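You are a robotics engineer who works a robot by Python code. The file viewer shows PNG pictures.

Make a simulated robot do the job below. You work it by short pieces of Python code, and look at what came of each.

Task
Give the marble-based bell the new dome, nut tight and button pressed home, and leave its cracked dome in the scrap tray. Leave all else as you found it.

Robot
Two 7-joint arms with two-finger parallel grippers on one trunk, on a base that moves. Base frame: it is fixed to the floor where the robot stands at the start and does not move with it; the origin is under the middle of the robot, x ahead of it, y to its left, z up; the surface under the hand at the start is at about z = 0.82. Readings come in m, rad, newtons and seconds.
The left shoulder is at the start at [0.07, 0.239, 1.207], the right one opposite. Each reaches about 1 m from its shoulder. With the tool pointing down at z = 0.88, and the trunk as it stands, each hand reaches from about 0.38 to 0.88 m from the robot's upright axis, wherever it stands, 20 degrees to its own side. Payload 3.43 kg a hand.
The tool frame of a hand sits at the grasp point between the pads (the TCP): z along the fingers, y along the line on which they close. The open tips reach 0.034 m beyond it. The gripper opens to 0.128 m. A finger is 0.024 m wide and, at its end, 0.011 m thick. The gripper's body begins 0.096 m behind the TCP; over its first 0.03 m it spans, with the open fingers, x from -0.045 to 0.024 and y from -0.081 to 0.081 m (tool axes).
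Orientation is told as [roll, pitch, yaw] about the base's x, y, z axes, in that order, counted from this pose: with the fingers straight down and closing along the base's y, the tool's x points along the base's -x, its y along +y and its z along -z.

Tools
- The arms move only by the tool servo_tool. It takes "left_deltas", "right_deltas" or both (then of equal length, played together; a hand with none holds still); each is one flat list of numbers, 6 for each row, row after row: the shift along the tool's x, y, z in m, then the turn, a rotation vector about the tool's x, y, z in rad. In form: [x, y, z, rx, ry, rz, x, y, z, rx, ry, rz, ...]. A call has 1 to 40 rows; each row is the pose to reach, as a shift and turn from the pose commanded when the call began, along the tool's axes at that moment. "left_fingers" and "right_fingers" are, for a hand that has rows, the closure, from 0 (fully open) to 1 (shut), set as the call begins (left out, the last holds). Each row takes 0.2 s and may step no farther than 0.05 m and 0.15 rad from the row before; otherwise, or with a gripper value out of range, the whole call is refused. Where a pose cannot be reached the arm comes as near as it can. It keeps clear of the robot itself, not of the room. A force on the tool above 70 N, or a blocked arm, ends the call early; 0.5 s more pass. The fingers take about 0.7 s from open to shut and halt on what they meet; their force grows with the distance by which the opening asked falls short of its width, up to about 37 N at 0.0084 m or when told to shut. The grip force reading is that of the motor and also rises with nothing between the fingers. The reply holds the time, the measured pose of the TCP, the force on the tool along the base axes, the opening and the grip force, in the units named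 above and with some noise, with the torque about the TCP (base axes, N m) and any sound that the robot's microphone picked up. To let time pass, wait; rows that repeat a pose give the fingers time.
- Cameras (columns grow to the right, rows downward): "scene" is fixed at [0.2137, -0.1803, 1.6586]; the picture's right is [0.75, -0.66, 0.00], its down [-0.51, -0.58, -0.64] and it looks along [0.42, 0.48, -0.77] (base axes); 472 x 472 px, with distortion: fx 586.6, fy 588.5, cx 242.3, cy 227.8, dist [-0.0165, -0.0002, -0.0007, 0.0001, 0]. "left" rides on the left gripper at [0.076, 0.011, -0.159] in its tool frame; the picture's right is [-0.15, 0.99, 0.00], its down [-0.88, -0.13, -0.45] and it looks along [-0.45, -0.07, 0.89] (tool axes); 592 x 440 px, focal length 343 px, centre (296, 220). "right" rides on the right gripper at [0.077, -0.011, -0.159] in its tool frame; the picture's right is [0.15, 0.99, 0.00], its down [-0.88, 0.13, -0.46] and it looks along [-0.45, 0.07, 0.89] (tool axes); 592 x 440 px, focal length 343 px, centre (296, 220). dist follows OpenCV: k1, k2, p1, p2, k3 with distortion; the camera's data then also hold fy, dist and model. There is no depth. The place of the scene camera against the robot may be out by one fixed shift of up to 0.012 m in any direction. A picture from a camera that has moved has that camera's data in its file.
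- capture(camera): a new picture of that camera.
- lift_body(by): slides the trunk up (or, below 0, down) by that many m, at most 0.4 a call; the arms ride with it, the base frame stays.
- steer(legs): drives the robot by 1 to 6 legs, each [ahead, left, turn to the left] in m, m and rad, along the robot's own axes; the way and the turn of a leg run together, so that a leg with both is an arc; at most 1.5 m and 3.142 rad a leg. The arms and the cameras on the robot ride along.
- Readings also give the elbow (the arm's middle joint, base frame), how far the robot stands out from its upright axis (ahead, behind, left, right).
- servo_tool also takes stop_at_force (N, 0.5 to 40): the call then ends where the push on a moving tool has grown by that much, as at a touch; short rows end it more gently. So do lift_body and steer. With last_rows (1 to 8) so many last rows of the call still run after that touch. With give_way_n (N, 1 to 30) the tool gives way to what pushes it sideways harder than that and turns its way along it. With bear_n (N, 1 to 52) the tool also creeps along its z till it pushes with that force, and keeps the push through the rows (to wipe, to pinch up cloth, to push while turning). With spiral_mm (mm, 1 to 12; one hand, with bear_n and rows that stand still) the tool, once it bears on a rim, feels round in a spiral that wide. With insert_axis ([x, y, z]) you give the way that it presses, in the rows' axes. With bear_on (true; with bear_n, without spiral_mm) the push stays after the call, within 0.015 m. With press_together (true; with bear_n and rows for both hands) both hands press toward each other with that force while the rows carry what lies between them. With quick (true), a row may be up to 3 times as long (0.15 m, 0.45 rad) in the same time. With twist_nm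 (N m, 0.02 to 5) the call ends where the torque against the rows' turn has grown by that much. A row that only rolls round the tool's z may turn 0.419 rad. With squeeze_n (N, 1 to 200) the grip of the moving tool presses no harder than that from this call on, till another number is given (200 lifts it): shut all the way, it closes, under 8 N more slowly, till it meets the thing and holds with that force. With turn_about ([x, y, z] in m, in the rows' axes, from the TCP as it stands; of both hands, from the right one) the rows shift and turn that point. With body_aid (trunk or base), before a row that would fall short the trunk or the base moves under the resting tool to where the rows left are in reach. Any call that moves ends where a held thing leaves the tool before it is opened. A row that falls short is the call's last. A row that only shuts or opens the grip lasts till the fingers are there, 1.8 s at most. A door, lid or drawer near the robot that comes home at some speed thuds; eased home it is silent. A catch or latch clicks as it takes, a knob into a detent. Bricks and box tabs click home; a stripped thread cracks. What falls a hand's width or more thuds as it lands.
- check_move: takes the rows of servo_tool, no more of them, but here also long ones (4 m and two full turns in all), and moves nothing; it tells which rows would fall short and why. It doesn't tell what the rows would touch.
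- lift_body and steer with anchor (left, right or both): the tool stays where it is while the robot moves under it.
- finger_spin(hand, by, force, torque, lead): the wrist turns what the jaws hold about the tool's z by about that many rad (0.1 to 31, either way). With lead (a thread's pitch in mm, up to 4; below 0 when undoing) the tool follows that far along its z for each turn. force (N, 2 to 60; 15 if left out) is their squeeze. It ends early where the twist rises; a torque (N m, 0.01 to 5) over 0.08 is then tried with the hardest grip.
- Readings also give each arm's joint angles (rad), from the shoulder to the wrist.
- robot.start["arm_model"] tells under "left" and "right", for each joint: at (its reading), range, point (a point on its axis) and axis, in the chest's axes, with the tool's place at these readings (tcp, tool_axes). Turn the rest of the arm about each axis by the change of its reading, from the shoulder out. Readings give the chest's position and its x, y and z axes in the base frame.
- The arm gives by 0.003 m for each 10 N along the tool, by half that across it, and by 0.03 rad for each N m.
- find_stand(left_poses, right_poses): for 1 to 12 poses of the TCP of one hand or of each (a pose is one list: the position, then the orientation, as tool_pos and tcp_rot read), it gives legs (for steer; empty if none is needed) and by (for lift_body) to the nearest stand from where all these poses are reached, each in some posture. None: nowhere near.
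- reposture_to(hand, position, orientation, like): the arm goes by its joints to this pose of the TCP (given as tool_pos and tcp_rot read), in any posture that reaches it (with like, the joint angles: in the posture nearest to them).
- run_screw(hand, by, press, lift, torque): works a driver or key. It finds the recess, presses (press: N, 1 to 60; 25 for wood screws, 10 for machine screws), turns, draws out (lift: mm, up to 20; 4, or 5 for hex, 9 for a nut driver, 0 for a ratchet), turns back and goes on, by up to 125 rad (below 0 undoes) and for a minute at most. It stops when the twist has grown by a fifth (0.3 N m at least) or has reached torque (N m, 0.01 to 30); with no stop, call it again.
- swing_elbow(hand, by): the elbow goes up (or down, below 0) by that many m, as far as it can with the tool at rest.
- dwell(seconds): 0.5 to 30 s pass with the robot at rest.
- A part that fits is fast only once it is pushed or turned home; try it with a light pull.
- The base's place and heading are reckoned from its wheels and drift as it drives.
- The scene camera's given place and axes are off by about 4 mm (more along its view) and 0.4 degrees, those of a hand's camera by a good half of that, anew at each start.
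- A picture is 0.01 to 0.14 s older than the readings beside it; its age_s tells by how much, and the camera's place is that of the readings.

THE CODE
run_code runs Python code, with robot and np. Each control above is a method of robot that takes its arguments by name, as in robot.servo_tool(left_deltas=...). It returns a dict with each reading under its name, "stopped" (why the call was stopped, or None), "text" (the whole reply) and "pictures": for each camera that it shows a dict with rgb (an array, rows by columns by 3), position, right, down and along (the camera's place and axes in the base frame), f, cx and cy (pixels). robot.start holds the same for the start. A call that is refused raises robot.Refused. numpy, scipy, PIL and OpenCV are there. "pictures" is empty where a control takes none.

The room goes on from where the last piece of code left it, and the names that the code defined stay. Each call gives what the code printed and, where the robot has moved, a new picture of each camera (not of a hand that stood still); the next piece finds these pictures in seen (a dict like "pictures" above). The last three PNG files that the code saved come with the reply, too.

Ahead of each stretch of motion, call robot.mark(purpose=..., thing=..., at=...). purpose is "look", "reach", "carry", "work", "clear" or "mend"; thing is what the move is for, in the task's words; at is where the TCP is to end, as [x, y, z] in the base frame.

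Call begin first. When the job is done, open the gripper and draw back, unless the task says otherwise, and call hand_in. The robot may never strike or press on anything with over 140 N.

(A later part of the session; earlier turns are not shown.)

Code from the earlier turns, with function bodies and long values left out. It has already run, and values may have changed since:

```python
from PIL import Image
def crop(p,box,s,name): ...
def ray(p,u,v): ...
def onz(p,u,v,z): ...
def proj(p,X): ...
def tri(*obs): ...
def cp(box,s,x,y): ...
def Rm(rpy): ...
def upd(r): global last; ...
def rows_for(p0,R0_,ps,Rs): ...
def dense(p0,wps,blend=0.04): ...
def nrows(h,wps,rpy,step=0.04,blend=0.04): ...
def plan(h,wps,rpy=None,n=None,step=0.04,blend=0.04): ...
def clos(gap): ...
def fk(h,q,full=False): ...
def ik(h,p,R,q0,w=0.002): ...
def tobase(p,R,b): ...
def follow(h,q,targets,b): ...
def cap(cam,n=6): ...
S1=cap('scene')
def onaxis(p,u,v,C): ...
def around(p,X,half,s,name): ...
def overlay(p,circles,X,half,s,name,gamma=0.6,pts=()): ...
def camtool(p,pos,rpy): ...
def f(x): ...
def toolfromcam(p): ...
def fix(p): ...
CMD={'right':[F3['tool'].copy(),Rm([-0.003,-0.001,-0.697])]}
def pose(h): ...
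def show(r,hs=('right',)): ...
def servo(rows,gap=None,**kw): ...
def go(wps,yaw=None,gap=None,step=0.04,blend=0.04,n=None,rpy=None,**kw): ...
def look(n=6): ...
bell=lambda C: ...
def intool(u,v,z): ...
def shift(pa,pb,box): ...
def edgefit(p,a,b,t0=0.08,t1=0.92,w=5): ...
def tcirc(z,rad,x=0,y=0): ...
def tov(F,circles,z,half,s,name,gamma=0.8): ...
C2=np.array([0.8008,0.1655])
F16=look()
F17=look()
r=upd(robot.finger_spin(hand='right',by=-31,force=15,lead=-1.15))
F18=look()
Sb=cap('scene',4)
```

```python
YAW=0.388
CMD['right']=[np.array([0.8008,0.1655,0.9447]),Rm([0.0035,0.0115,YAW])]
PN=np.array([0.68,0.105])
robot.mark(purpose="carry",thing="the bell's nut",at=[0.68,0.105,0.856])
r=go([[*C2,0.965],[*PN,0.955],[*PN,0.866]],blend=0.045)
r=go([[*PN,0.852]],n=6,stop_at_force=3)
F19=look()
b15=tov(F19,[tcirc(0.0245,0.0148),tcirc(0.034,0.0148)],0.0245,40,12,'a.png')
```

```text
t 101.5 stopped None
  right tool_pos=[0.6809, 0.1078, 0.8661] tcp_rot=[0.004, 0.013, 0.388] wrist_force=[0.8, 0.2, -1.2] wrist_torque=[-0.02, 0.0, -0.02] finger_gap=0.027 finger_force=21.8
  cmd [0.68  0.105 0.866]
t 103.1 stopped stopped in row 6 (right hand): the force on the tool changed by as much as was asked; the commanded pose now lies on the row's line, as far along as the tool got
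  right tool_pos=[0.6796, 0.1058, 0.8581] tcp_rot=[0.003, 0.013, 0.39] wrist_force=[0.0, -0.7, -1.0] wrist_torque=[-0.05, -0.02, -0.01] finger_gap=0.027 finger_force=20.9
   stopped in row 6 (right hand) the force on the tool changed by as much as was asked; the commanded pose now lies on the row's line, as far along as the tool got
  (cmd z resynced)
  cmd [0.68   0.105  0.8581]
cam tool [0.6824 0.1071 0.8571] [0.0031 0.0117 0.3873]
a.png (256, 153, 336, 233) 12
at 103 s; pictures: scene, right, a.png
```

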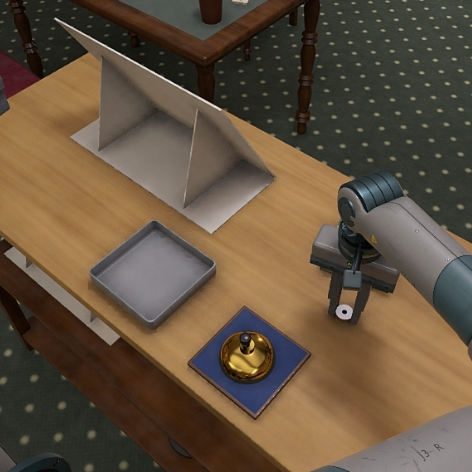

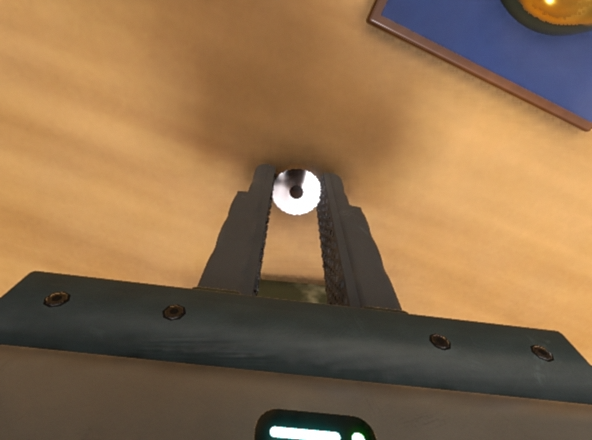

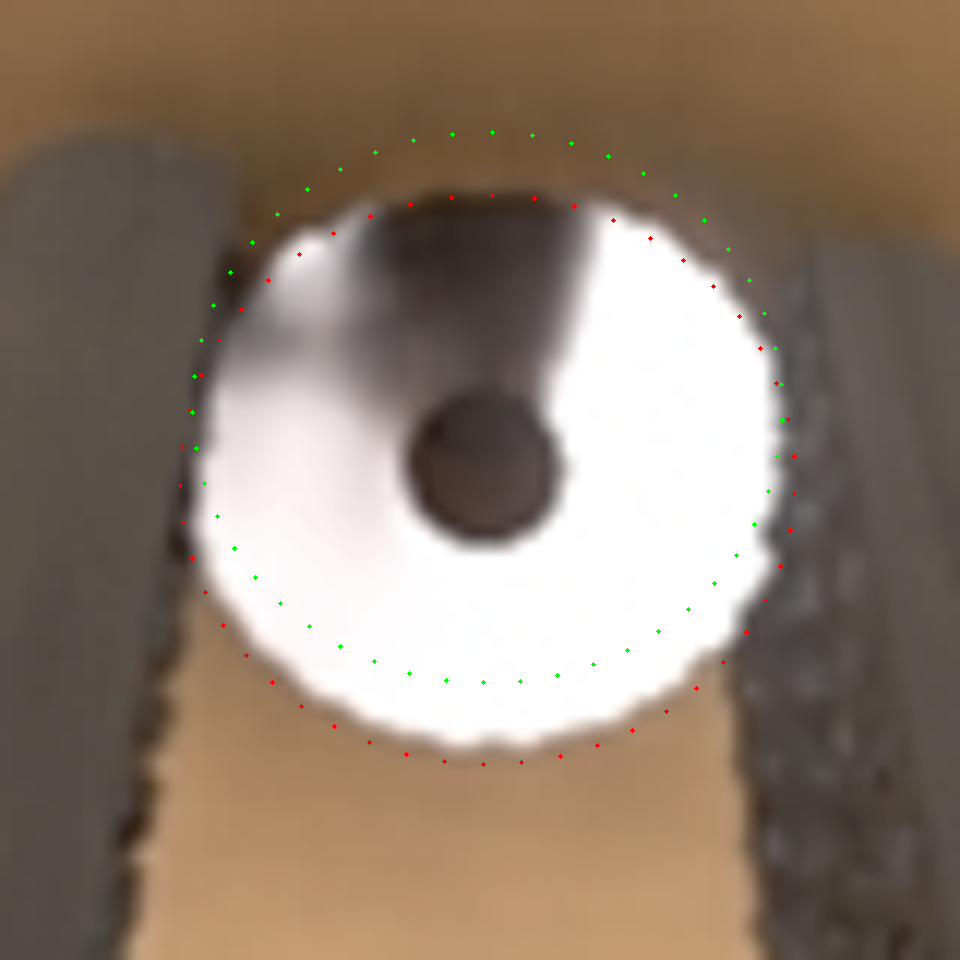

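```python
robot.mark(purpose="clear",thing="the bell's nut",at=[0.68,0.105,0.88])
r=servo([0,0,0.0005,0,0,0],gap=0.04); NUTP=pose('right')[0]
F20=look()
robot.mark(purpose="reach",thing="the cracked dome",at=[0.8008,0.1655,0.9235])
r=go([[*PN,0.955],[*C2,0.968],[*C2,0.943]],yaw=YAW,blend=0.045)
F21=look(); Sb=cap('scene',4)
crop(Sb,(310,190,420,330),7,'c.png')
b21=tov(F21,[tcirc(0.035,0.0035),tcirc(0.046,0.011),tcirc(0.055,0.011)],0.04,40,12,'a.png',gamma=0.6)
```

```text
t 104.0 stopped None
  right tool_pos=[0.6799, 0.1052, 0.8564] tcp_rot=[0.001, 0.015, 0.388] wrist_force=[-0.3, 0.0, 0.2] wrist_torque=[0.0, 0.01, 0.0] finger_gap=0.04 finger_force=0.1
  cmd [0.68   0.105  0.8576]
cam tool [0.6809 0.1057 0.8567] [0.0009 0.0128 0.3882]
t 106.4 stopped None
  right tool_pos=[0.8017, 0.1687, 0.9437] tcp_rot=[0.003, 0.0, 0.387] wrist_force=[-0.7, -0.1, -0.5] wrist_torque=[-0.01, -0.04, 0.0] finger_gap=0.04 finger_force=0.1
  cmd [0.8008 0.1655 0.943 ]
cam tool [0.8027 0.1674 0.9444] [0.0021 0.0004 0.3886]
a.png (256, 143, 336, 223) 12
at 106 s; pictures: scene, right, c.png, a.png
```

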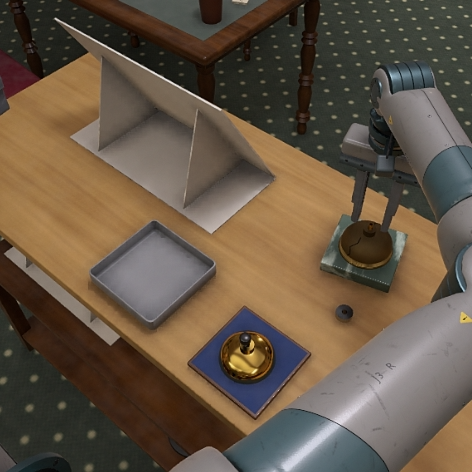

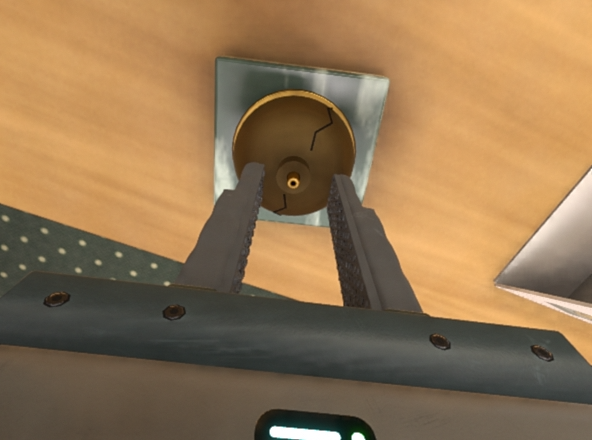

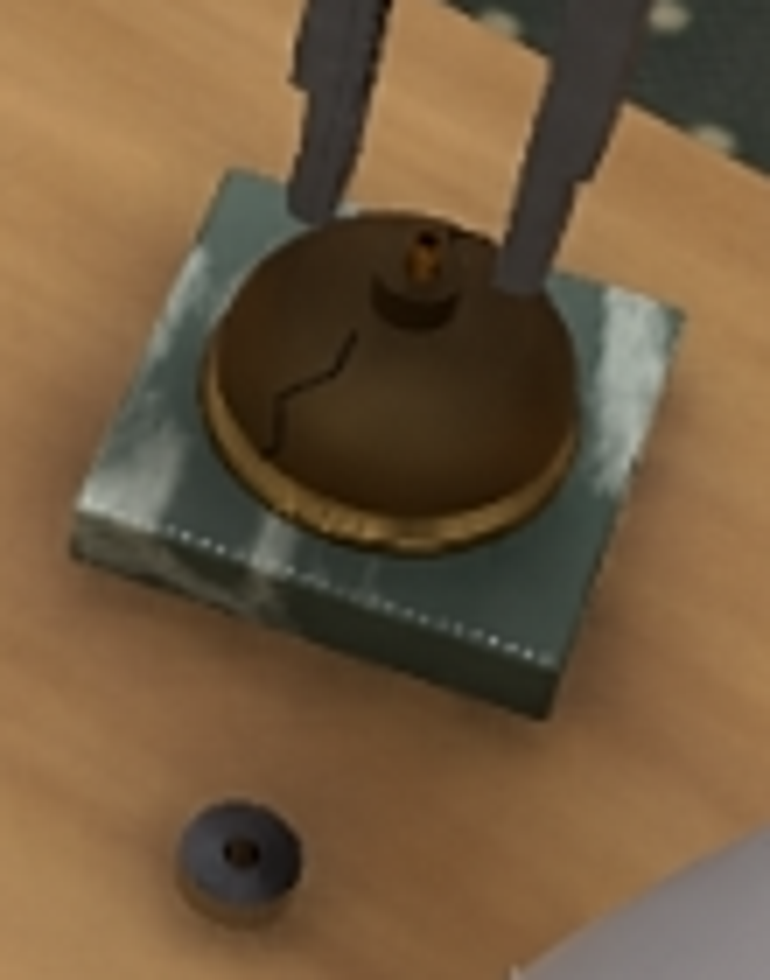

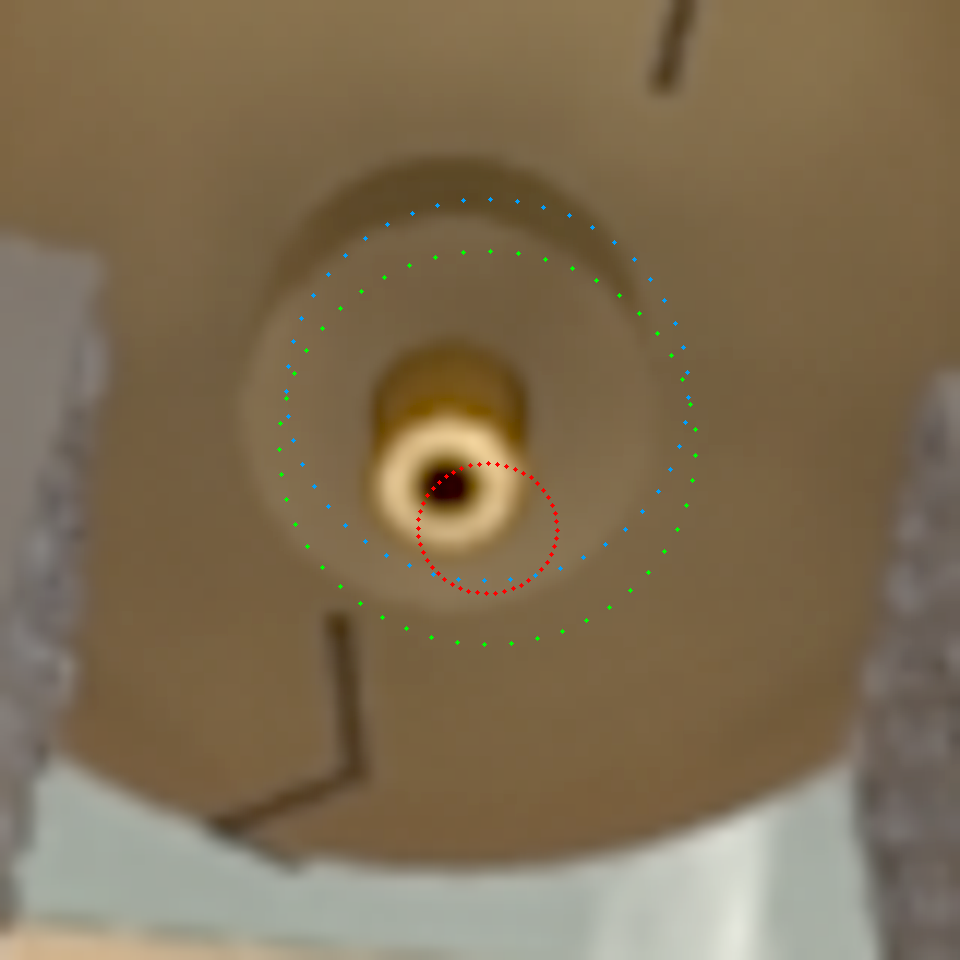

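```python
print(intool(*cp(b21,12,447,485),0.036))
p,R=pose('right'); C3=(p+R@np.array([0.0014,-0.0017,0]))[:2]; print(C3)
r=go([[*C3,0.923]],step=0.009,gap=0.032,stop_at_force=6)
F22=look()
b=tov(F22,[tcirc(0.015,0.0035),tcirc(0.026,0.011),tcirc(0.036,0.011)],0.024,40,12,'a.png',gamma=0.6)
r=servo([0]*6,gap=0,squeeze_n=25)
F23=look()
b23=tov(F23,[tcirc(0.015,0.0035),tcirc(0.026,0.011),tcirc(0.036,0.011)],0.024,40,12,'b.png',gamma=0.6)
```

```text
[ 0.0017 -0.0023  0.036 ]
[0.8001 0.1634]
t 107.9 stopped None
  right tool_pos=[0.8008, 0.1642, 0.9208] tcp_rot=[0.0, 0.004, 0.387] wrist_force=[-0.4, 0.1, 0.3] wrist_torque=[-0.02, -0.01, -0.02] finger_gap=0.0309 finger_force=0.0
  cmd [0.8001 0.1634 0.923 ]
cam tool [0.8023 0.1633 0.9216] [-0.0002  0.0059  0.3879]
a.png (256, 153, 336, 233) 12
t 108.9 stopped None
  right tool_pos=[0.8003, 0.1654, 0.9217] tcp_rot=[0.0, -0.001, 0.387] wrist_force=[1.1, 0.7, -0.4] wrist_torque=[0.02, -0.03, -0.01] finger_gap=0.0213 finger_force=21.9
   left_mean force [-0.31, 0.18, 0.02]
   right_mean force [0.04, 0.09, 0.11]
  cmd [0.8001 0.1634 0.923 ]
cam tool [0.8022 0.1643 0.9216] [0.001  0.0002 0.3884]
b.png (256, 153, 336, 233) 12
at 109 s; pictures: scene, right, a.png, b.png
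```

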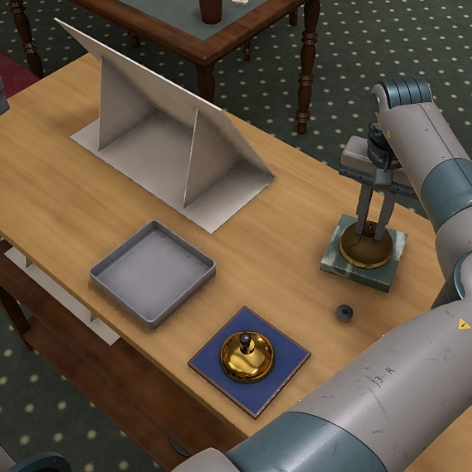

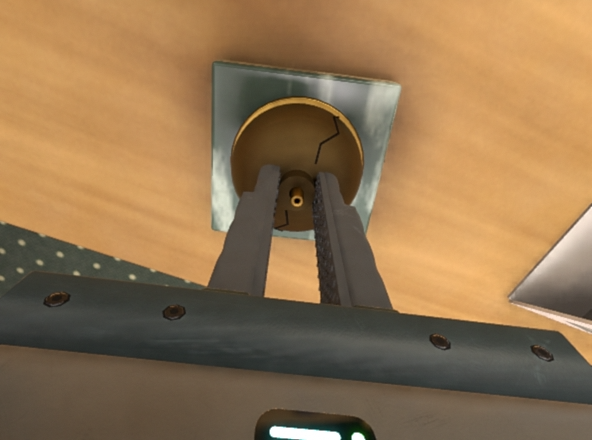

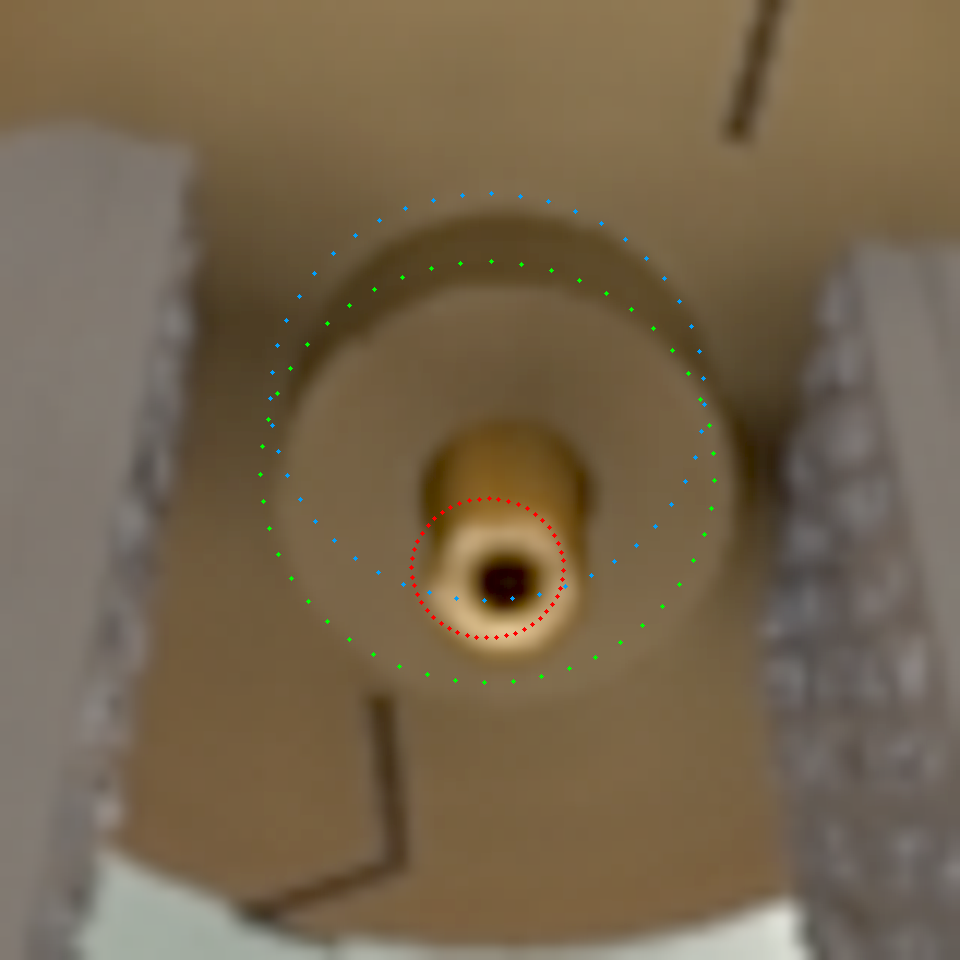

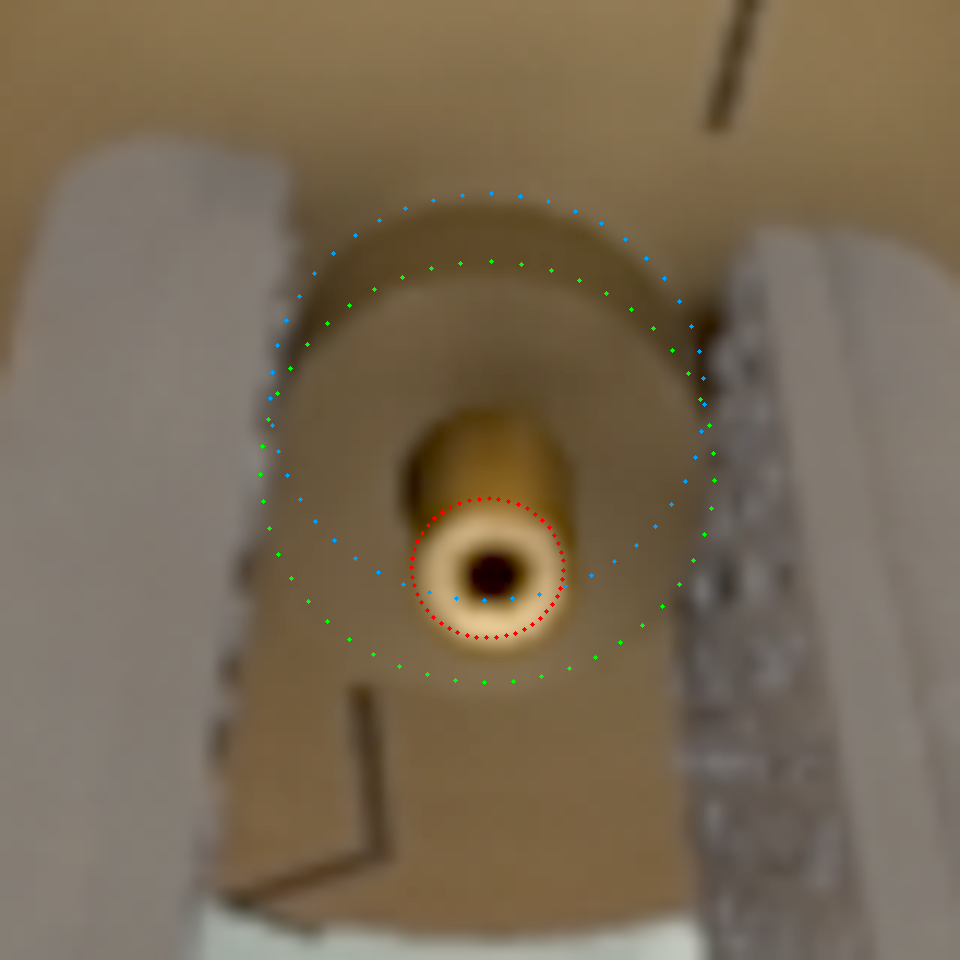

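```python
TR=np.array([0.493,0.378])
robot.mark(purpose="carry",thing="the cracked dome",at=[0.493,0.378,0.893])
r=go([[*C3,0.99]],step=0.012,stop_at_force=8)
F24=look(); Sb=cap('scene',4)
crop(Sb,(310,160,420,300),7,'c.png')
b=tov(F24,[tcirc(0.026,0.011),tcirc(0.036,0.011)],0.024,40,12,'b.png',gamma=0.6)
```

```text
t 112.2 stopped None
  right tool_pos=[0.8001, 0.1631, 0.9904] tcp_rot=[-0.001, 0.002, 0.386] wrist_force=[0.9, 0.0, -1.1] wrist_torque=[-0.02, 0.03, 0.04] finger_gap=0.0213 finger_force=21.6
  cmd [0.8001 0.1634 0.99  ]
cam tool [0.8014 0.1643 0.9899] [-0.0013  0.0047  0.3893]
b.png (256, 153, 336, 233) 12
at 112 s; pictures: scene, right, c.png, b.png
```

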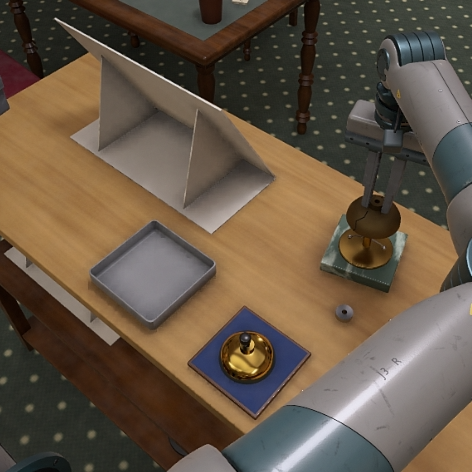

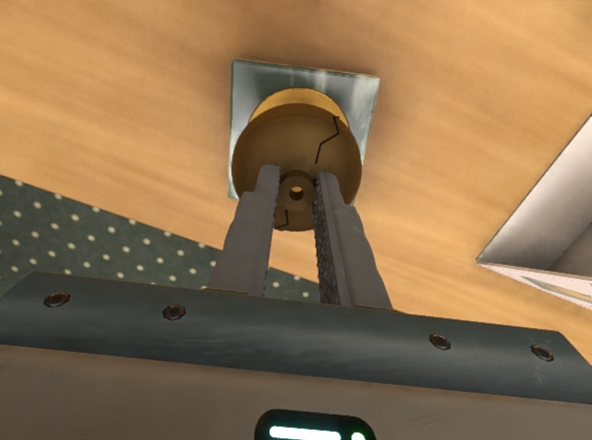

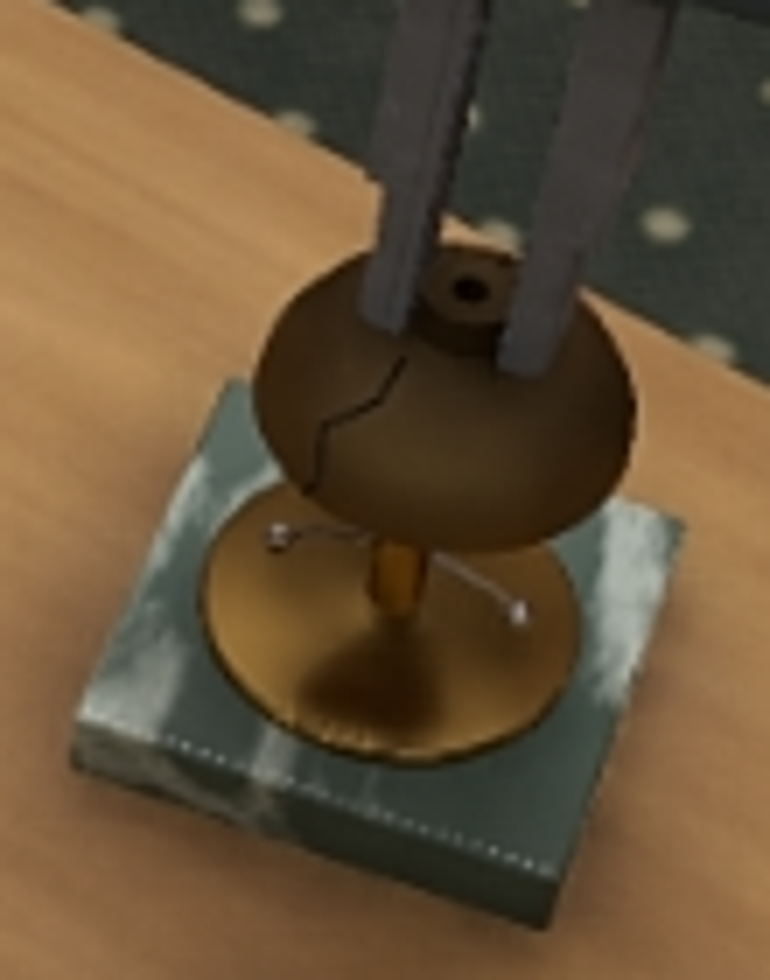

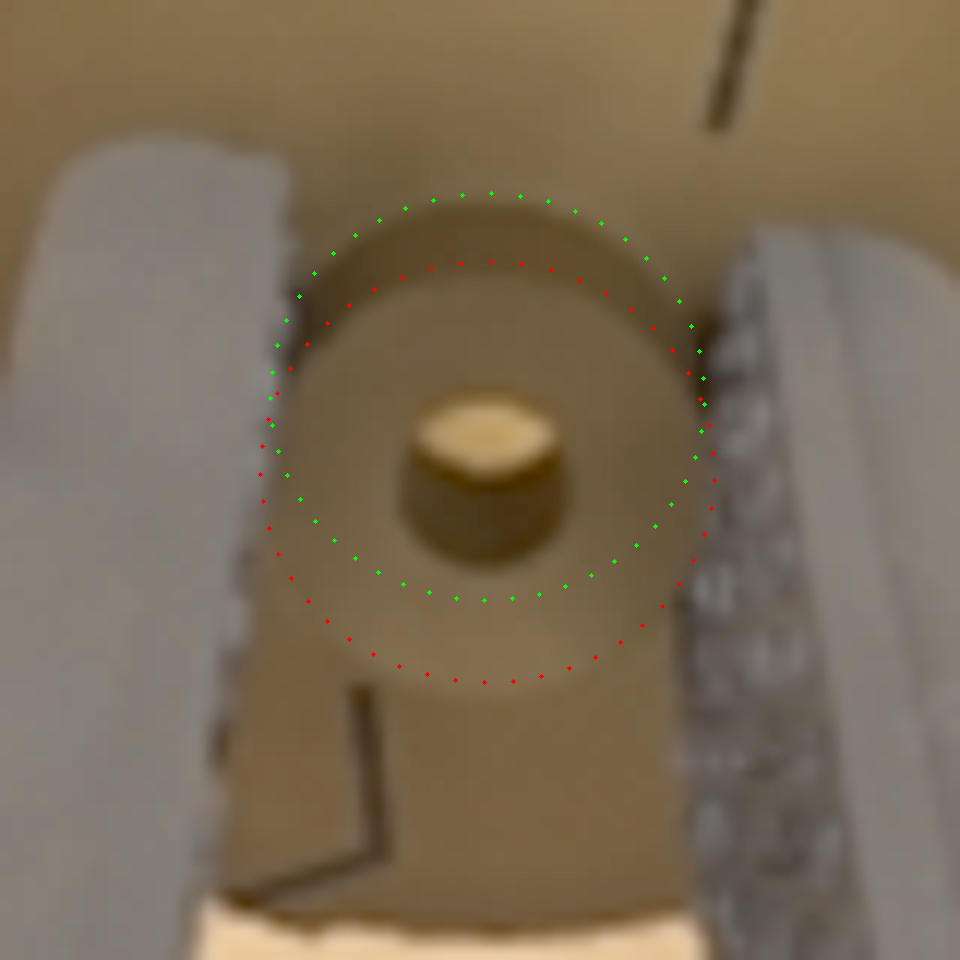

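```python
r=go([[0.775,0.175,0.997],[0.60,0.265,0.985],[*TR,0.96],[*TR,0.902]],blend=0.05)
F25=look(2)
r=go([[*TR,0.885]],n=6,stop_at_force=3)
F26=look(); Sb=cap('scene',6); SBARE=Sb
crop(Sb,(310,190,420,300),8,'c.png')
```

```text
t 116.0 stopped None
  right tool_pos=[0.4921, 0.3779, 0.9011] tcp_rot=[0.0, 0.002, 0.386] wrist_force=[-0.4, -0.6, -1.0] wrist_torque=[-0.02, 0.01, 0.02] finger_gap=0.0213 finger_force=21.4
  cmd [0.493 0.378 0.902]
cam tool [0.493  0.3786 0.9001] [0.0007 0.0037 0.3894]
t 117.6 stopped stopped in row 6 (right hand): the force on the tool changed by as much as was asked; the commanded pose now lies on the row's line, as far along as the tool got
  right tool_pos=[0.4917, 0.3789, 0.8901] tcp_rot=[0.0, 0.0, 0.386] wrist_force=[-0.1, -0.4, -0.2] wrist_torque=[-0.01, 0.0, -0.03] finger_gap=0.0213 finger_force=22.4
   stopped in row 6 (right hand) the force on the tool changed by as much as was asked; the commanded pose now lies on the row's line, as far along as the tool got
  (cmd z resynced)
  cmd [0.493  0.378  0.8901]
cam tool [0.4937 0.3787 0.8892] [-0.0002  0.0028  0.3868]
at 118 s; pictures: scene, right, c.png
```

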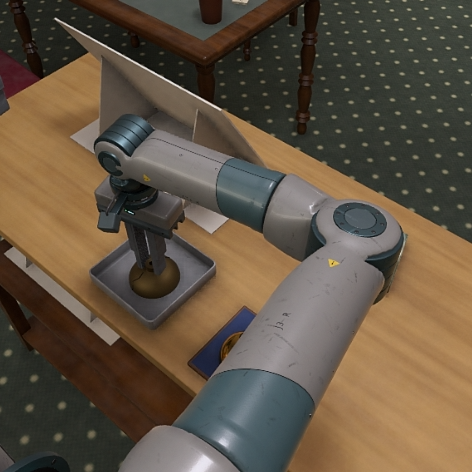

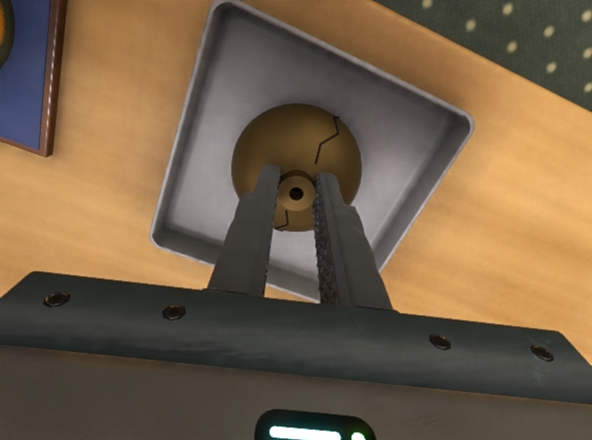

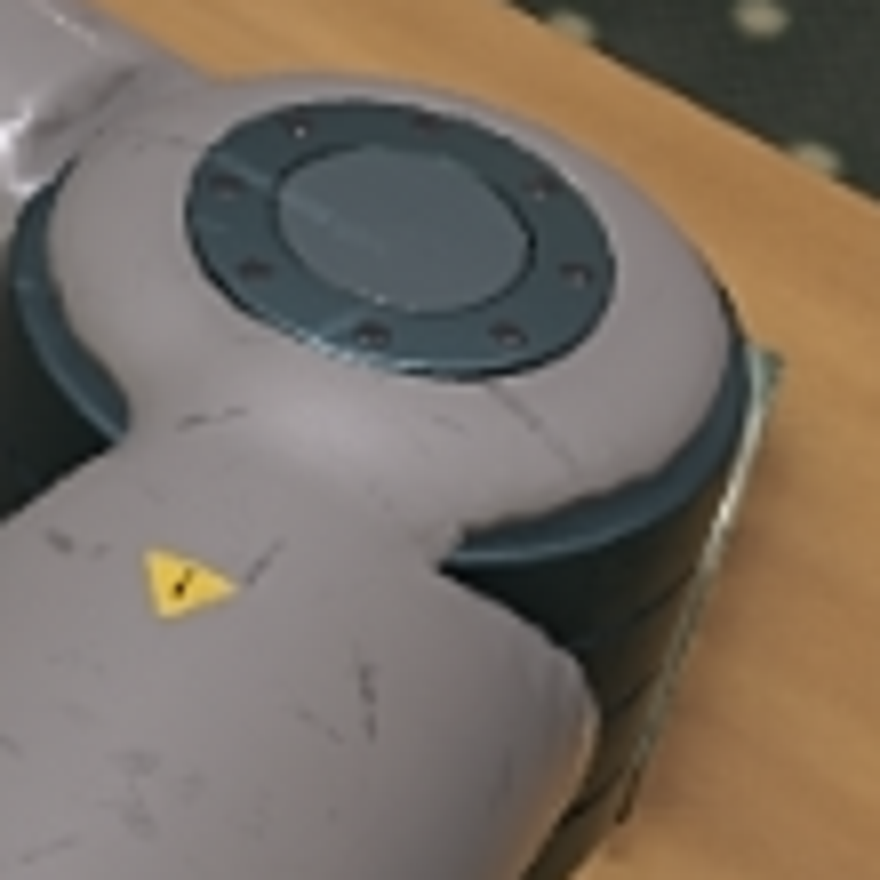

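```python
robot.mark(purpose="clear",thing="the cracked dome",at=[0.493,0.378,0.92])
r=servo([0,0,0.0003,0,0,0],gap=0.034); OLDP=pose('right')[0]
F27=look()
robot.mark(purpose="reach",thing="the bell's button",at=[0.504,0.152,0.913])
B1=np.array([0.504,0.1525])
r=go([[*TR,0.95],[*B1,0.955],[*B1,0.934]],blend=0.035)
F28=look(); Sb=cap('scene',4)
crop(Sb,(200,290,300,390),9,'c.png')
b28=tov(F28,[tcirc(0.0445,0.0083),tcirc(0.0555,0.0083),tcirc(0.064,0.011)],0.045,40,12,'a.png',gamma=0.6)
```

```text
t 118.3 stopped None
  right tool_pos=[0.4914, 0.3773, 0.8884] tcp_rot=[0.003, -0.004, 0.385] wrist_force=[0.1, -0.7, -0.1] wrist_torque=[0.0, -0.04, -0.01] finger_gap=0.0345 finger_force=0.2
  cmd [0.493  0.378  0.8898]
cam tool [0.4932 0.3786 0.8897] [ 0.0036 -0.0058  0.3896]
t 120.9 stopped None
  right tool_pos=[0.5034, 0.1525, 0.9331] tcp_rot=[0.003, -0.006, 0.385] wrist_force=[-1.1, -0.5, -0.1] wrist_torque=[-0.02, -0.02, 0.0] finger_gap=0.0345 finger_force=0.0
  cmd [0.504  0.1525 0.934 ]
cam tool [0.5031 0.1525 0.9323] [ 0.0034 -0.0051  0.3877]
a.png (256, 140, 336, 220) 12
at 121 s; pictures: scene, right, c.png, a.png
```

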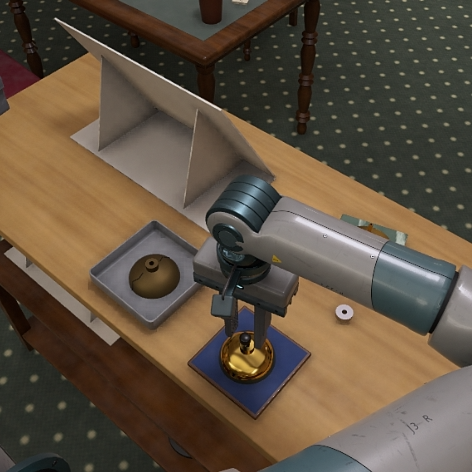

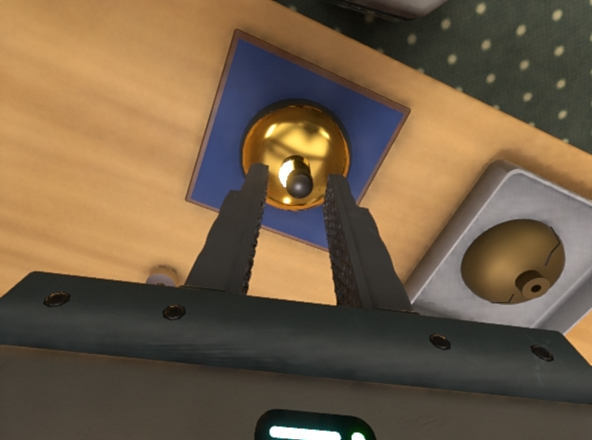

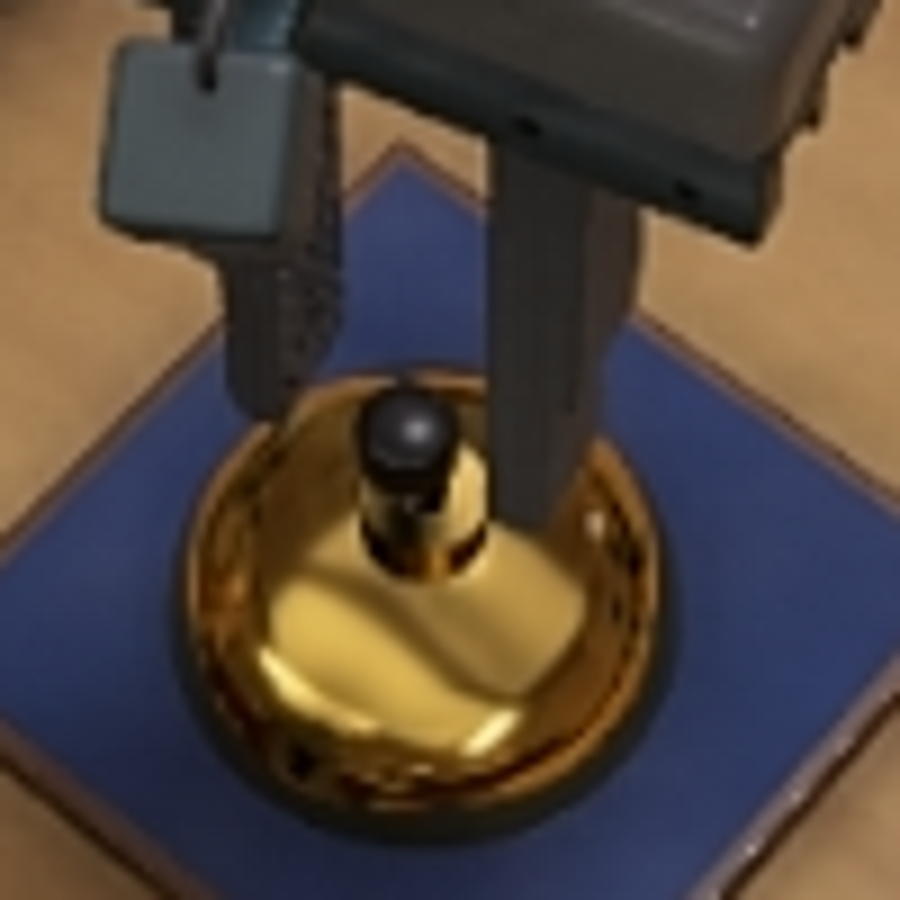

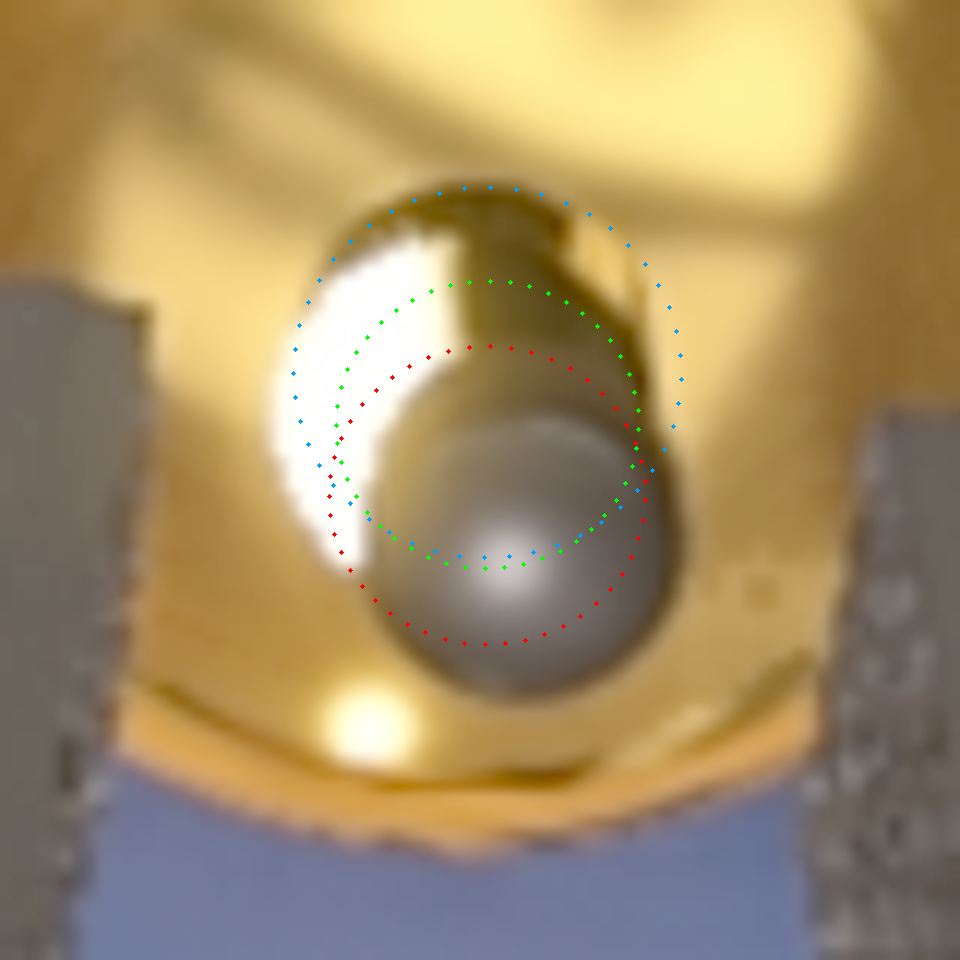

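```python
print(intool(*cp(b28,12,462,405),0.063),intool(*cp(b28,12,527,558),0.0435))
p,R=pose('right'); B2=(p+R@np.array([-0.0018,-0.001,0]))[:2]; print(B2)
r=go([[*B2,0.912]],step=0.009,gap=0.03)
F29=look()
b=tov(F29,[tcirc(0.0225,0.0083),tcirc(0.0335,0.0083),tcirc(0.042,0.011)],0.03,40,12,'a.png',gamma=0.6)
r=servo([0]*6,gap=0,squeeze_n=25)
F30=look()
b=tov(F30,[tcirc(0.0225,0.0083),tcirc(0.0335,0.0083),tcirc(0.042,0.011)],0.03,40,12,'b.png',gamma=0.6)
```

```text
[-0.0015 -0.0012  0.063 ] [-0.0026  0.0025  0.0435]
[0.506  0.1523]
t 122.1 stopped None
  right tool_pos=[0.5057, 0.1521, 0.9097] tcp_rot=[0.002, -0.004, 0.385] wrist_force=[-0.7, -0.1, 0.1] wrist_torque=[-0.01, -0.01, -0.02] finger_gap=0.0297 finger_force=0.0
  cmd [0.506  0.1523 0.912 ]
cam tool [0.5064 0.1518 0.9105] [ 0.0035 -0.0042  0.3878]
a.png (256, 149, 336, 229) 12
t 122.8 stopped None
  right tool_pos=[0.5053, 0.1523, 0.9102] tcp_rot=[0.002, -0.002, 0.385] wrist_force=[0.2, 0.6, 0.1] wrist_torque=[0.03, -0.02, 0.01] finger_gap=0.0158 finger_force=15.5
   left_mean force [0.01, 0.09, 0.04]
   right_mean force [-0.18, 0.05, -0.14]
  cmd [0.506  0.1523 0.912 ]
cam tool [0.506  0.1522 0.9101] [ 0.0007 -0.0004  0.3882]
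b.png (256, 149, 336, 229) 12
at 123 s; pictures: scene, right, a.png, b.png
```

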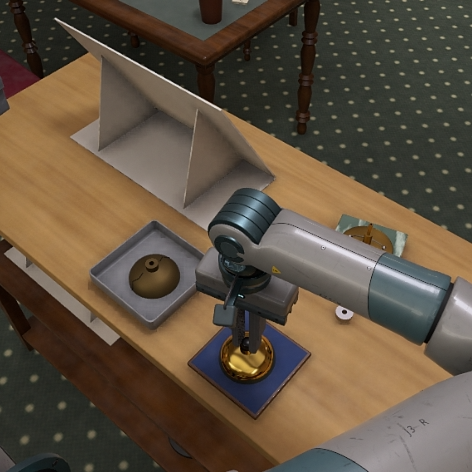

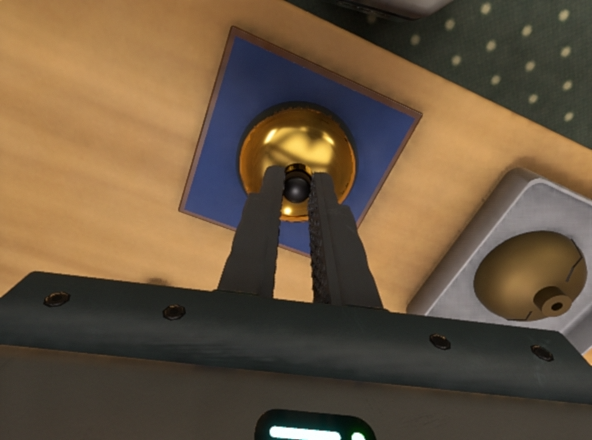

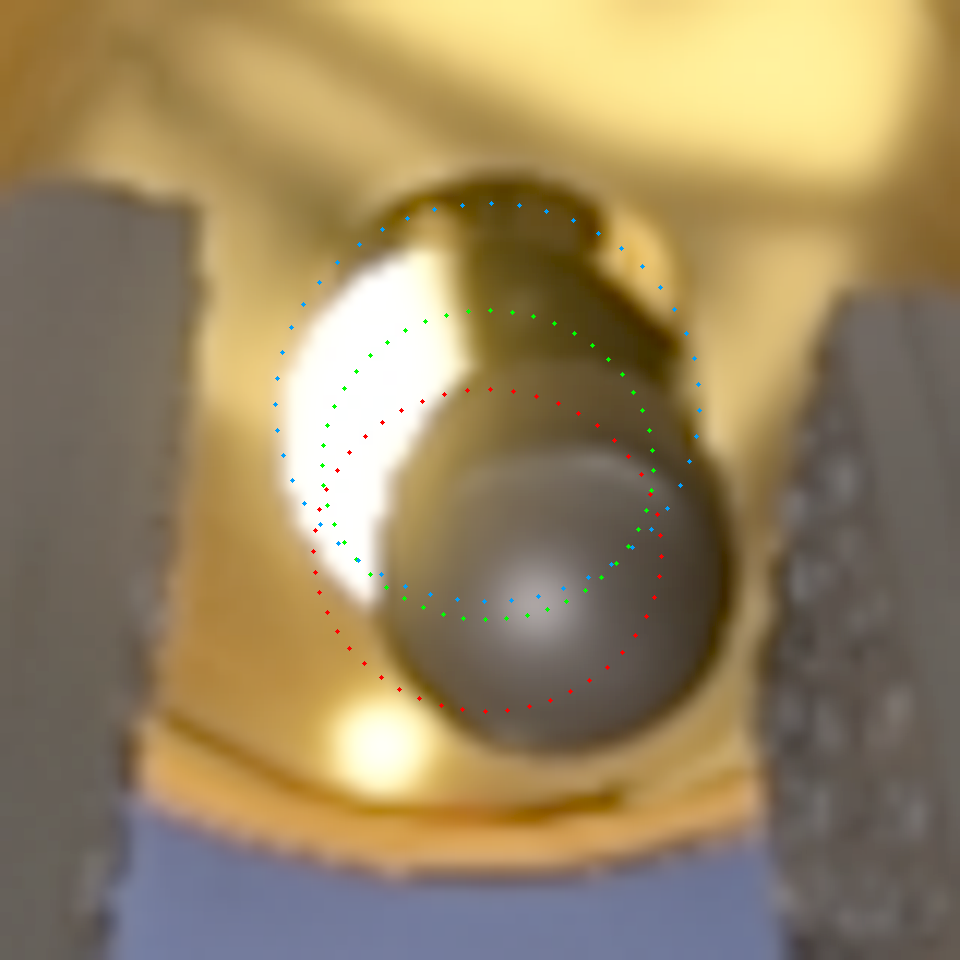

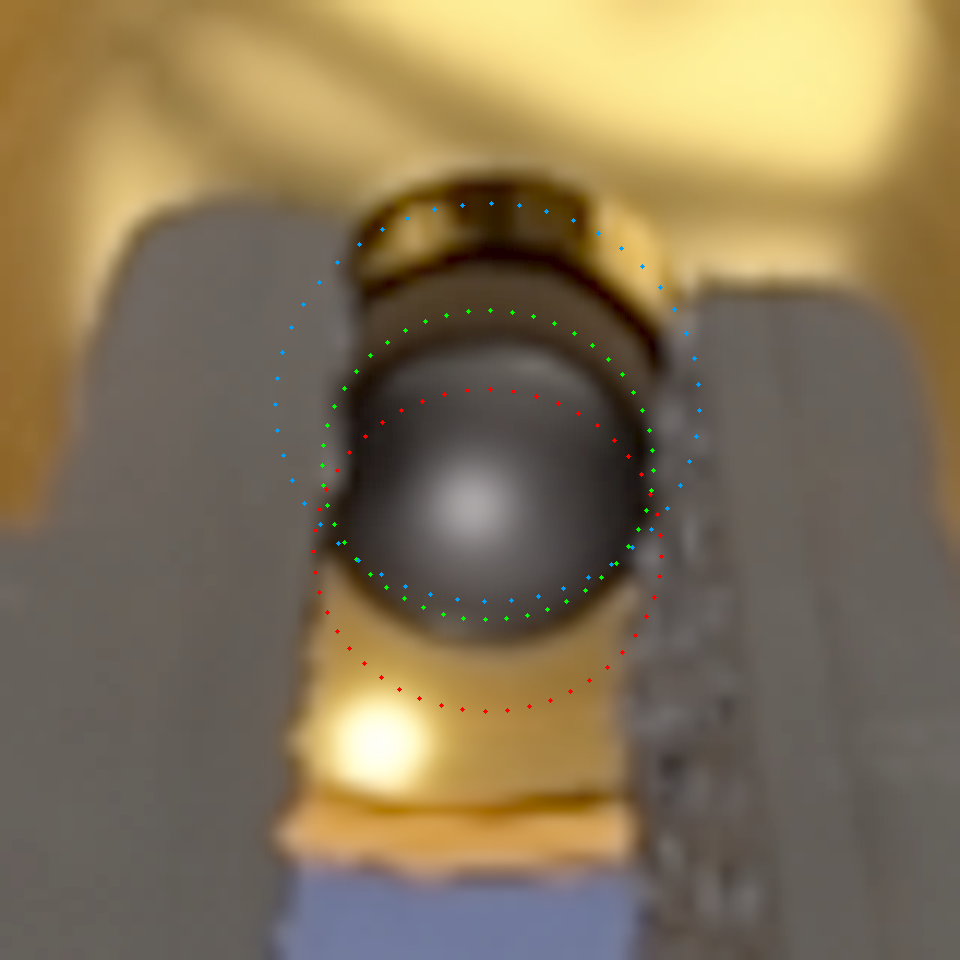

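```python
Sc=cap('scene',8)
def crop2(p,box,s,name,gamma=0.6):
    im=np.array(Image.fromarray(p['rgb']).crop(box).resize(((box[2]-box[0])*s,(box[3]-box[1])*s),Image.BICUBIC))
    Image.fromarray(((im/255.)**gamma*255).astype(np.uint8)).save(name)
crop2(Sb,(222,320,272,370),18,'a.png'); crop2(Sc,(222,320,272,370),18,'b.png')
b=tov(F30,[tcirc(0.0305,0.0083,0.0005),tcirc(0.0415,0.0083,0.0005),tcirc(0.0415,0.011,-0.0015)],0.03,30,16,'c.png',gamma=0.45)
```

```text
c.png (266, 159, 326, 219) 16
at 123 s; pictures: a.png, b.png, c.png
```

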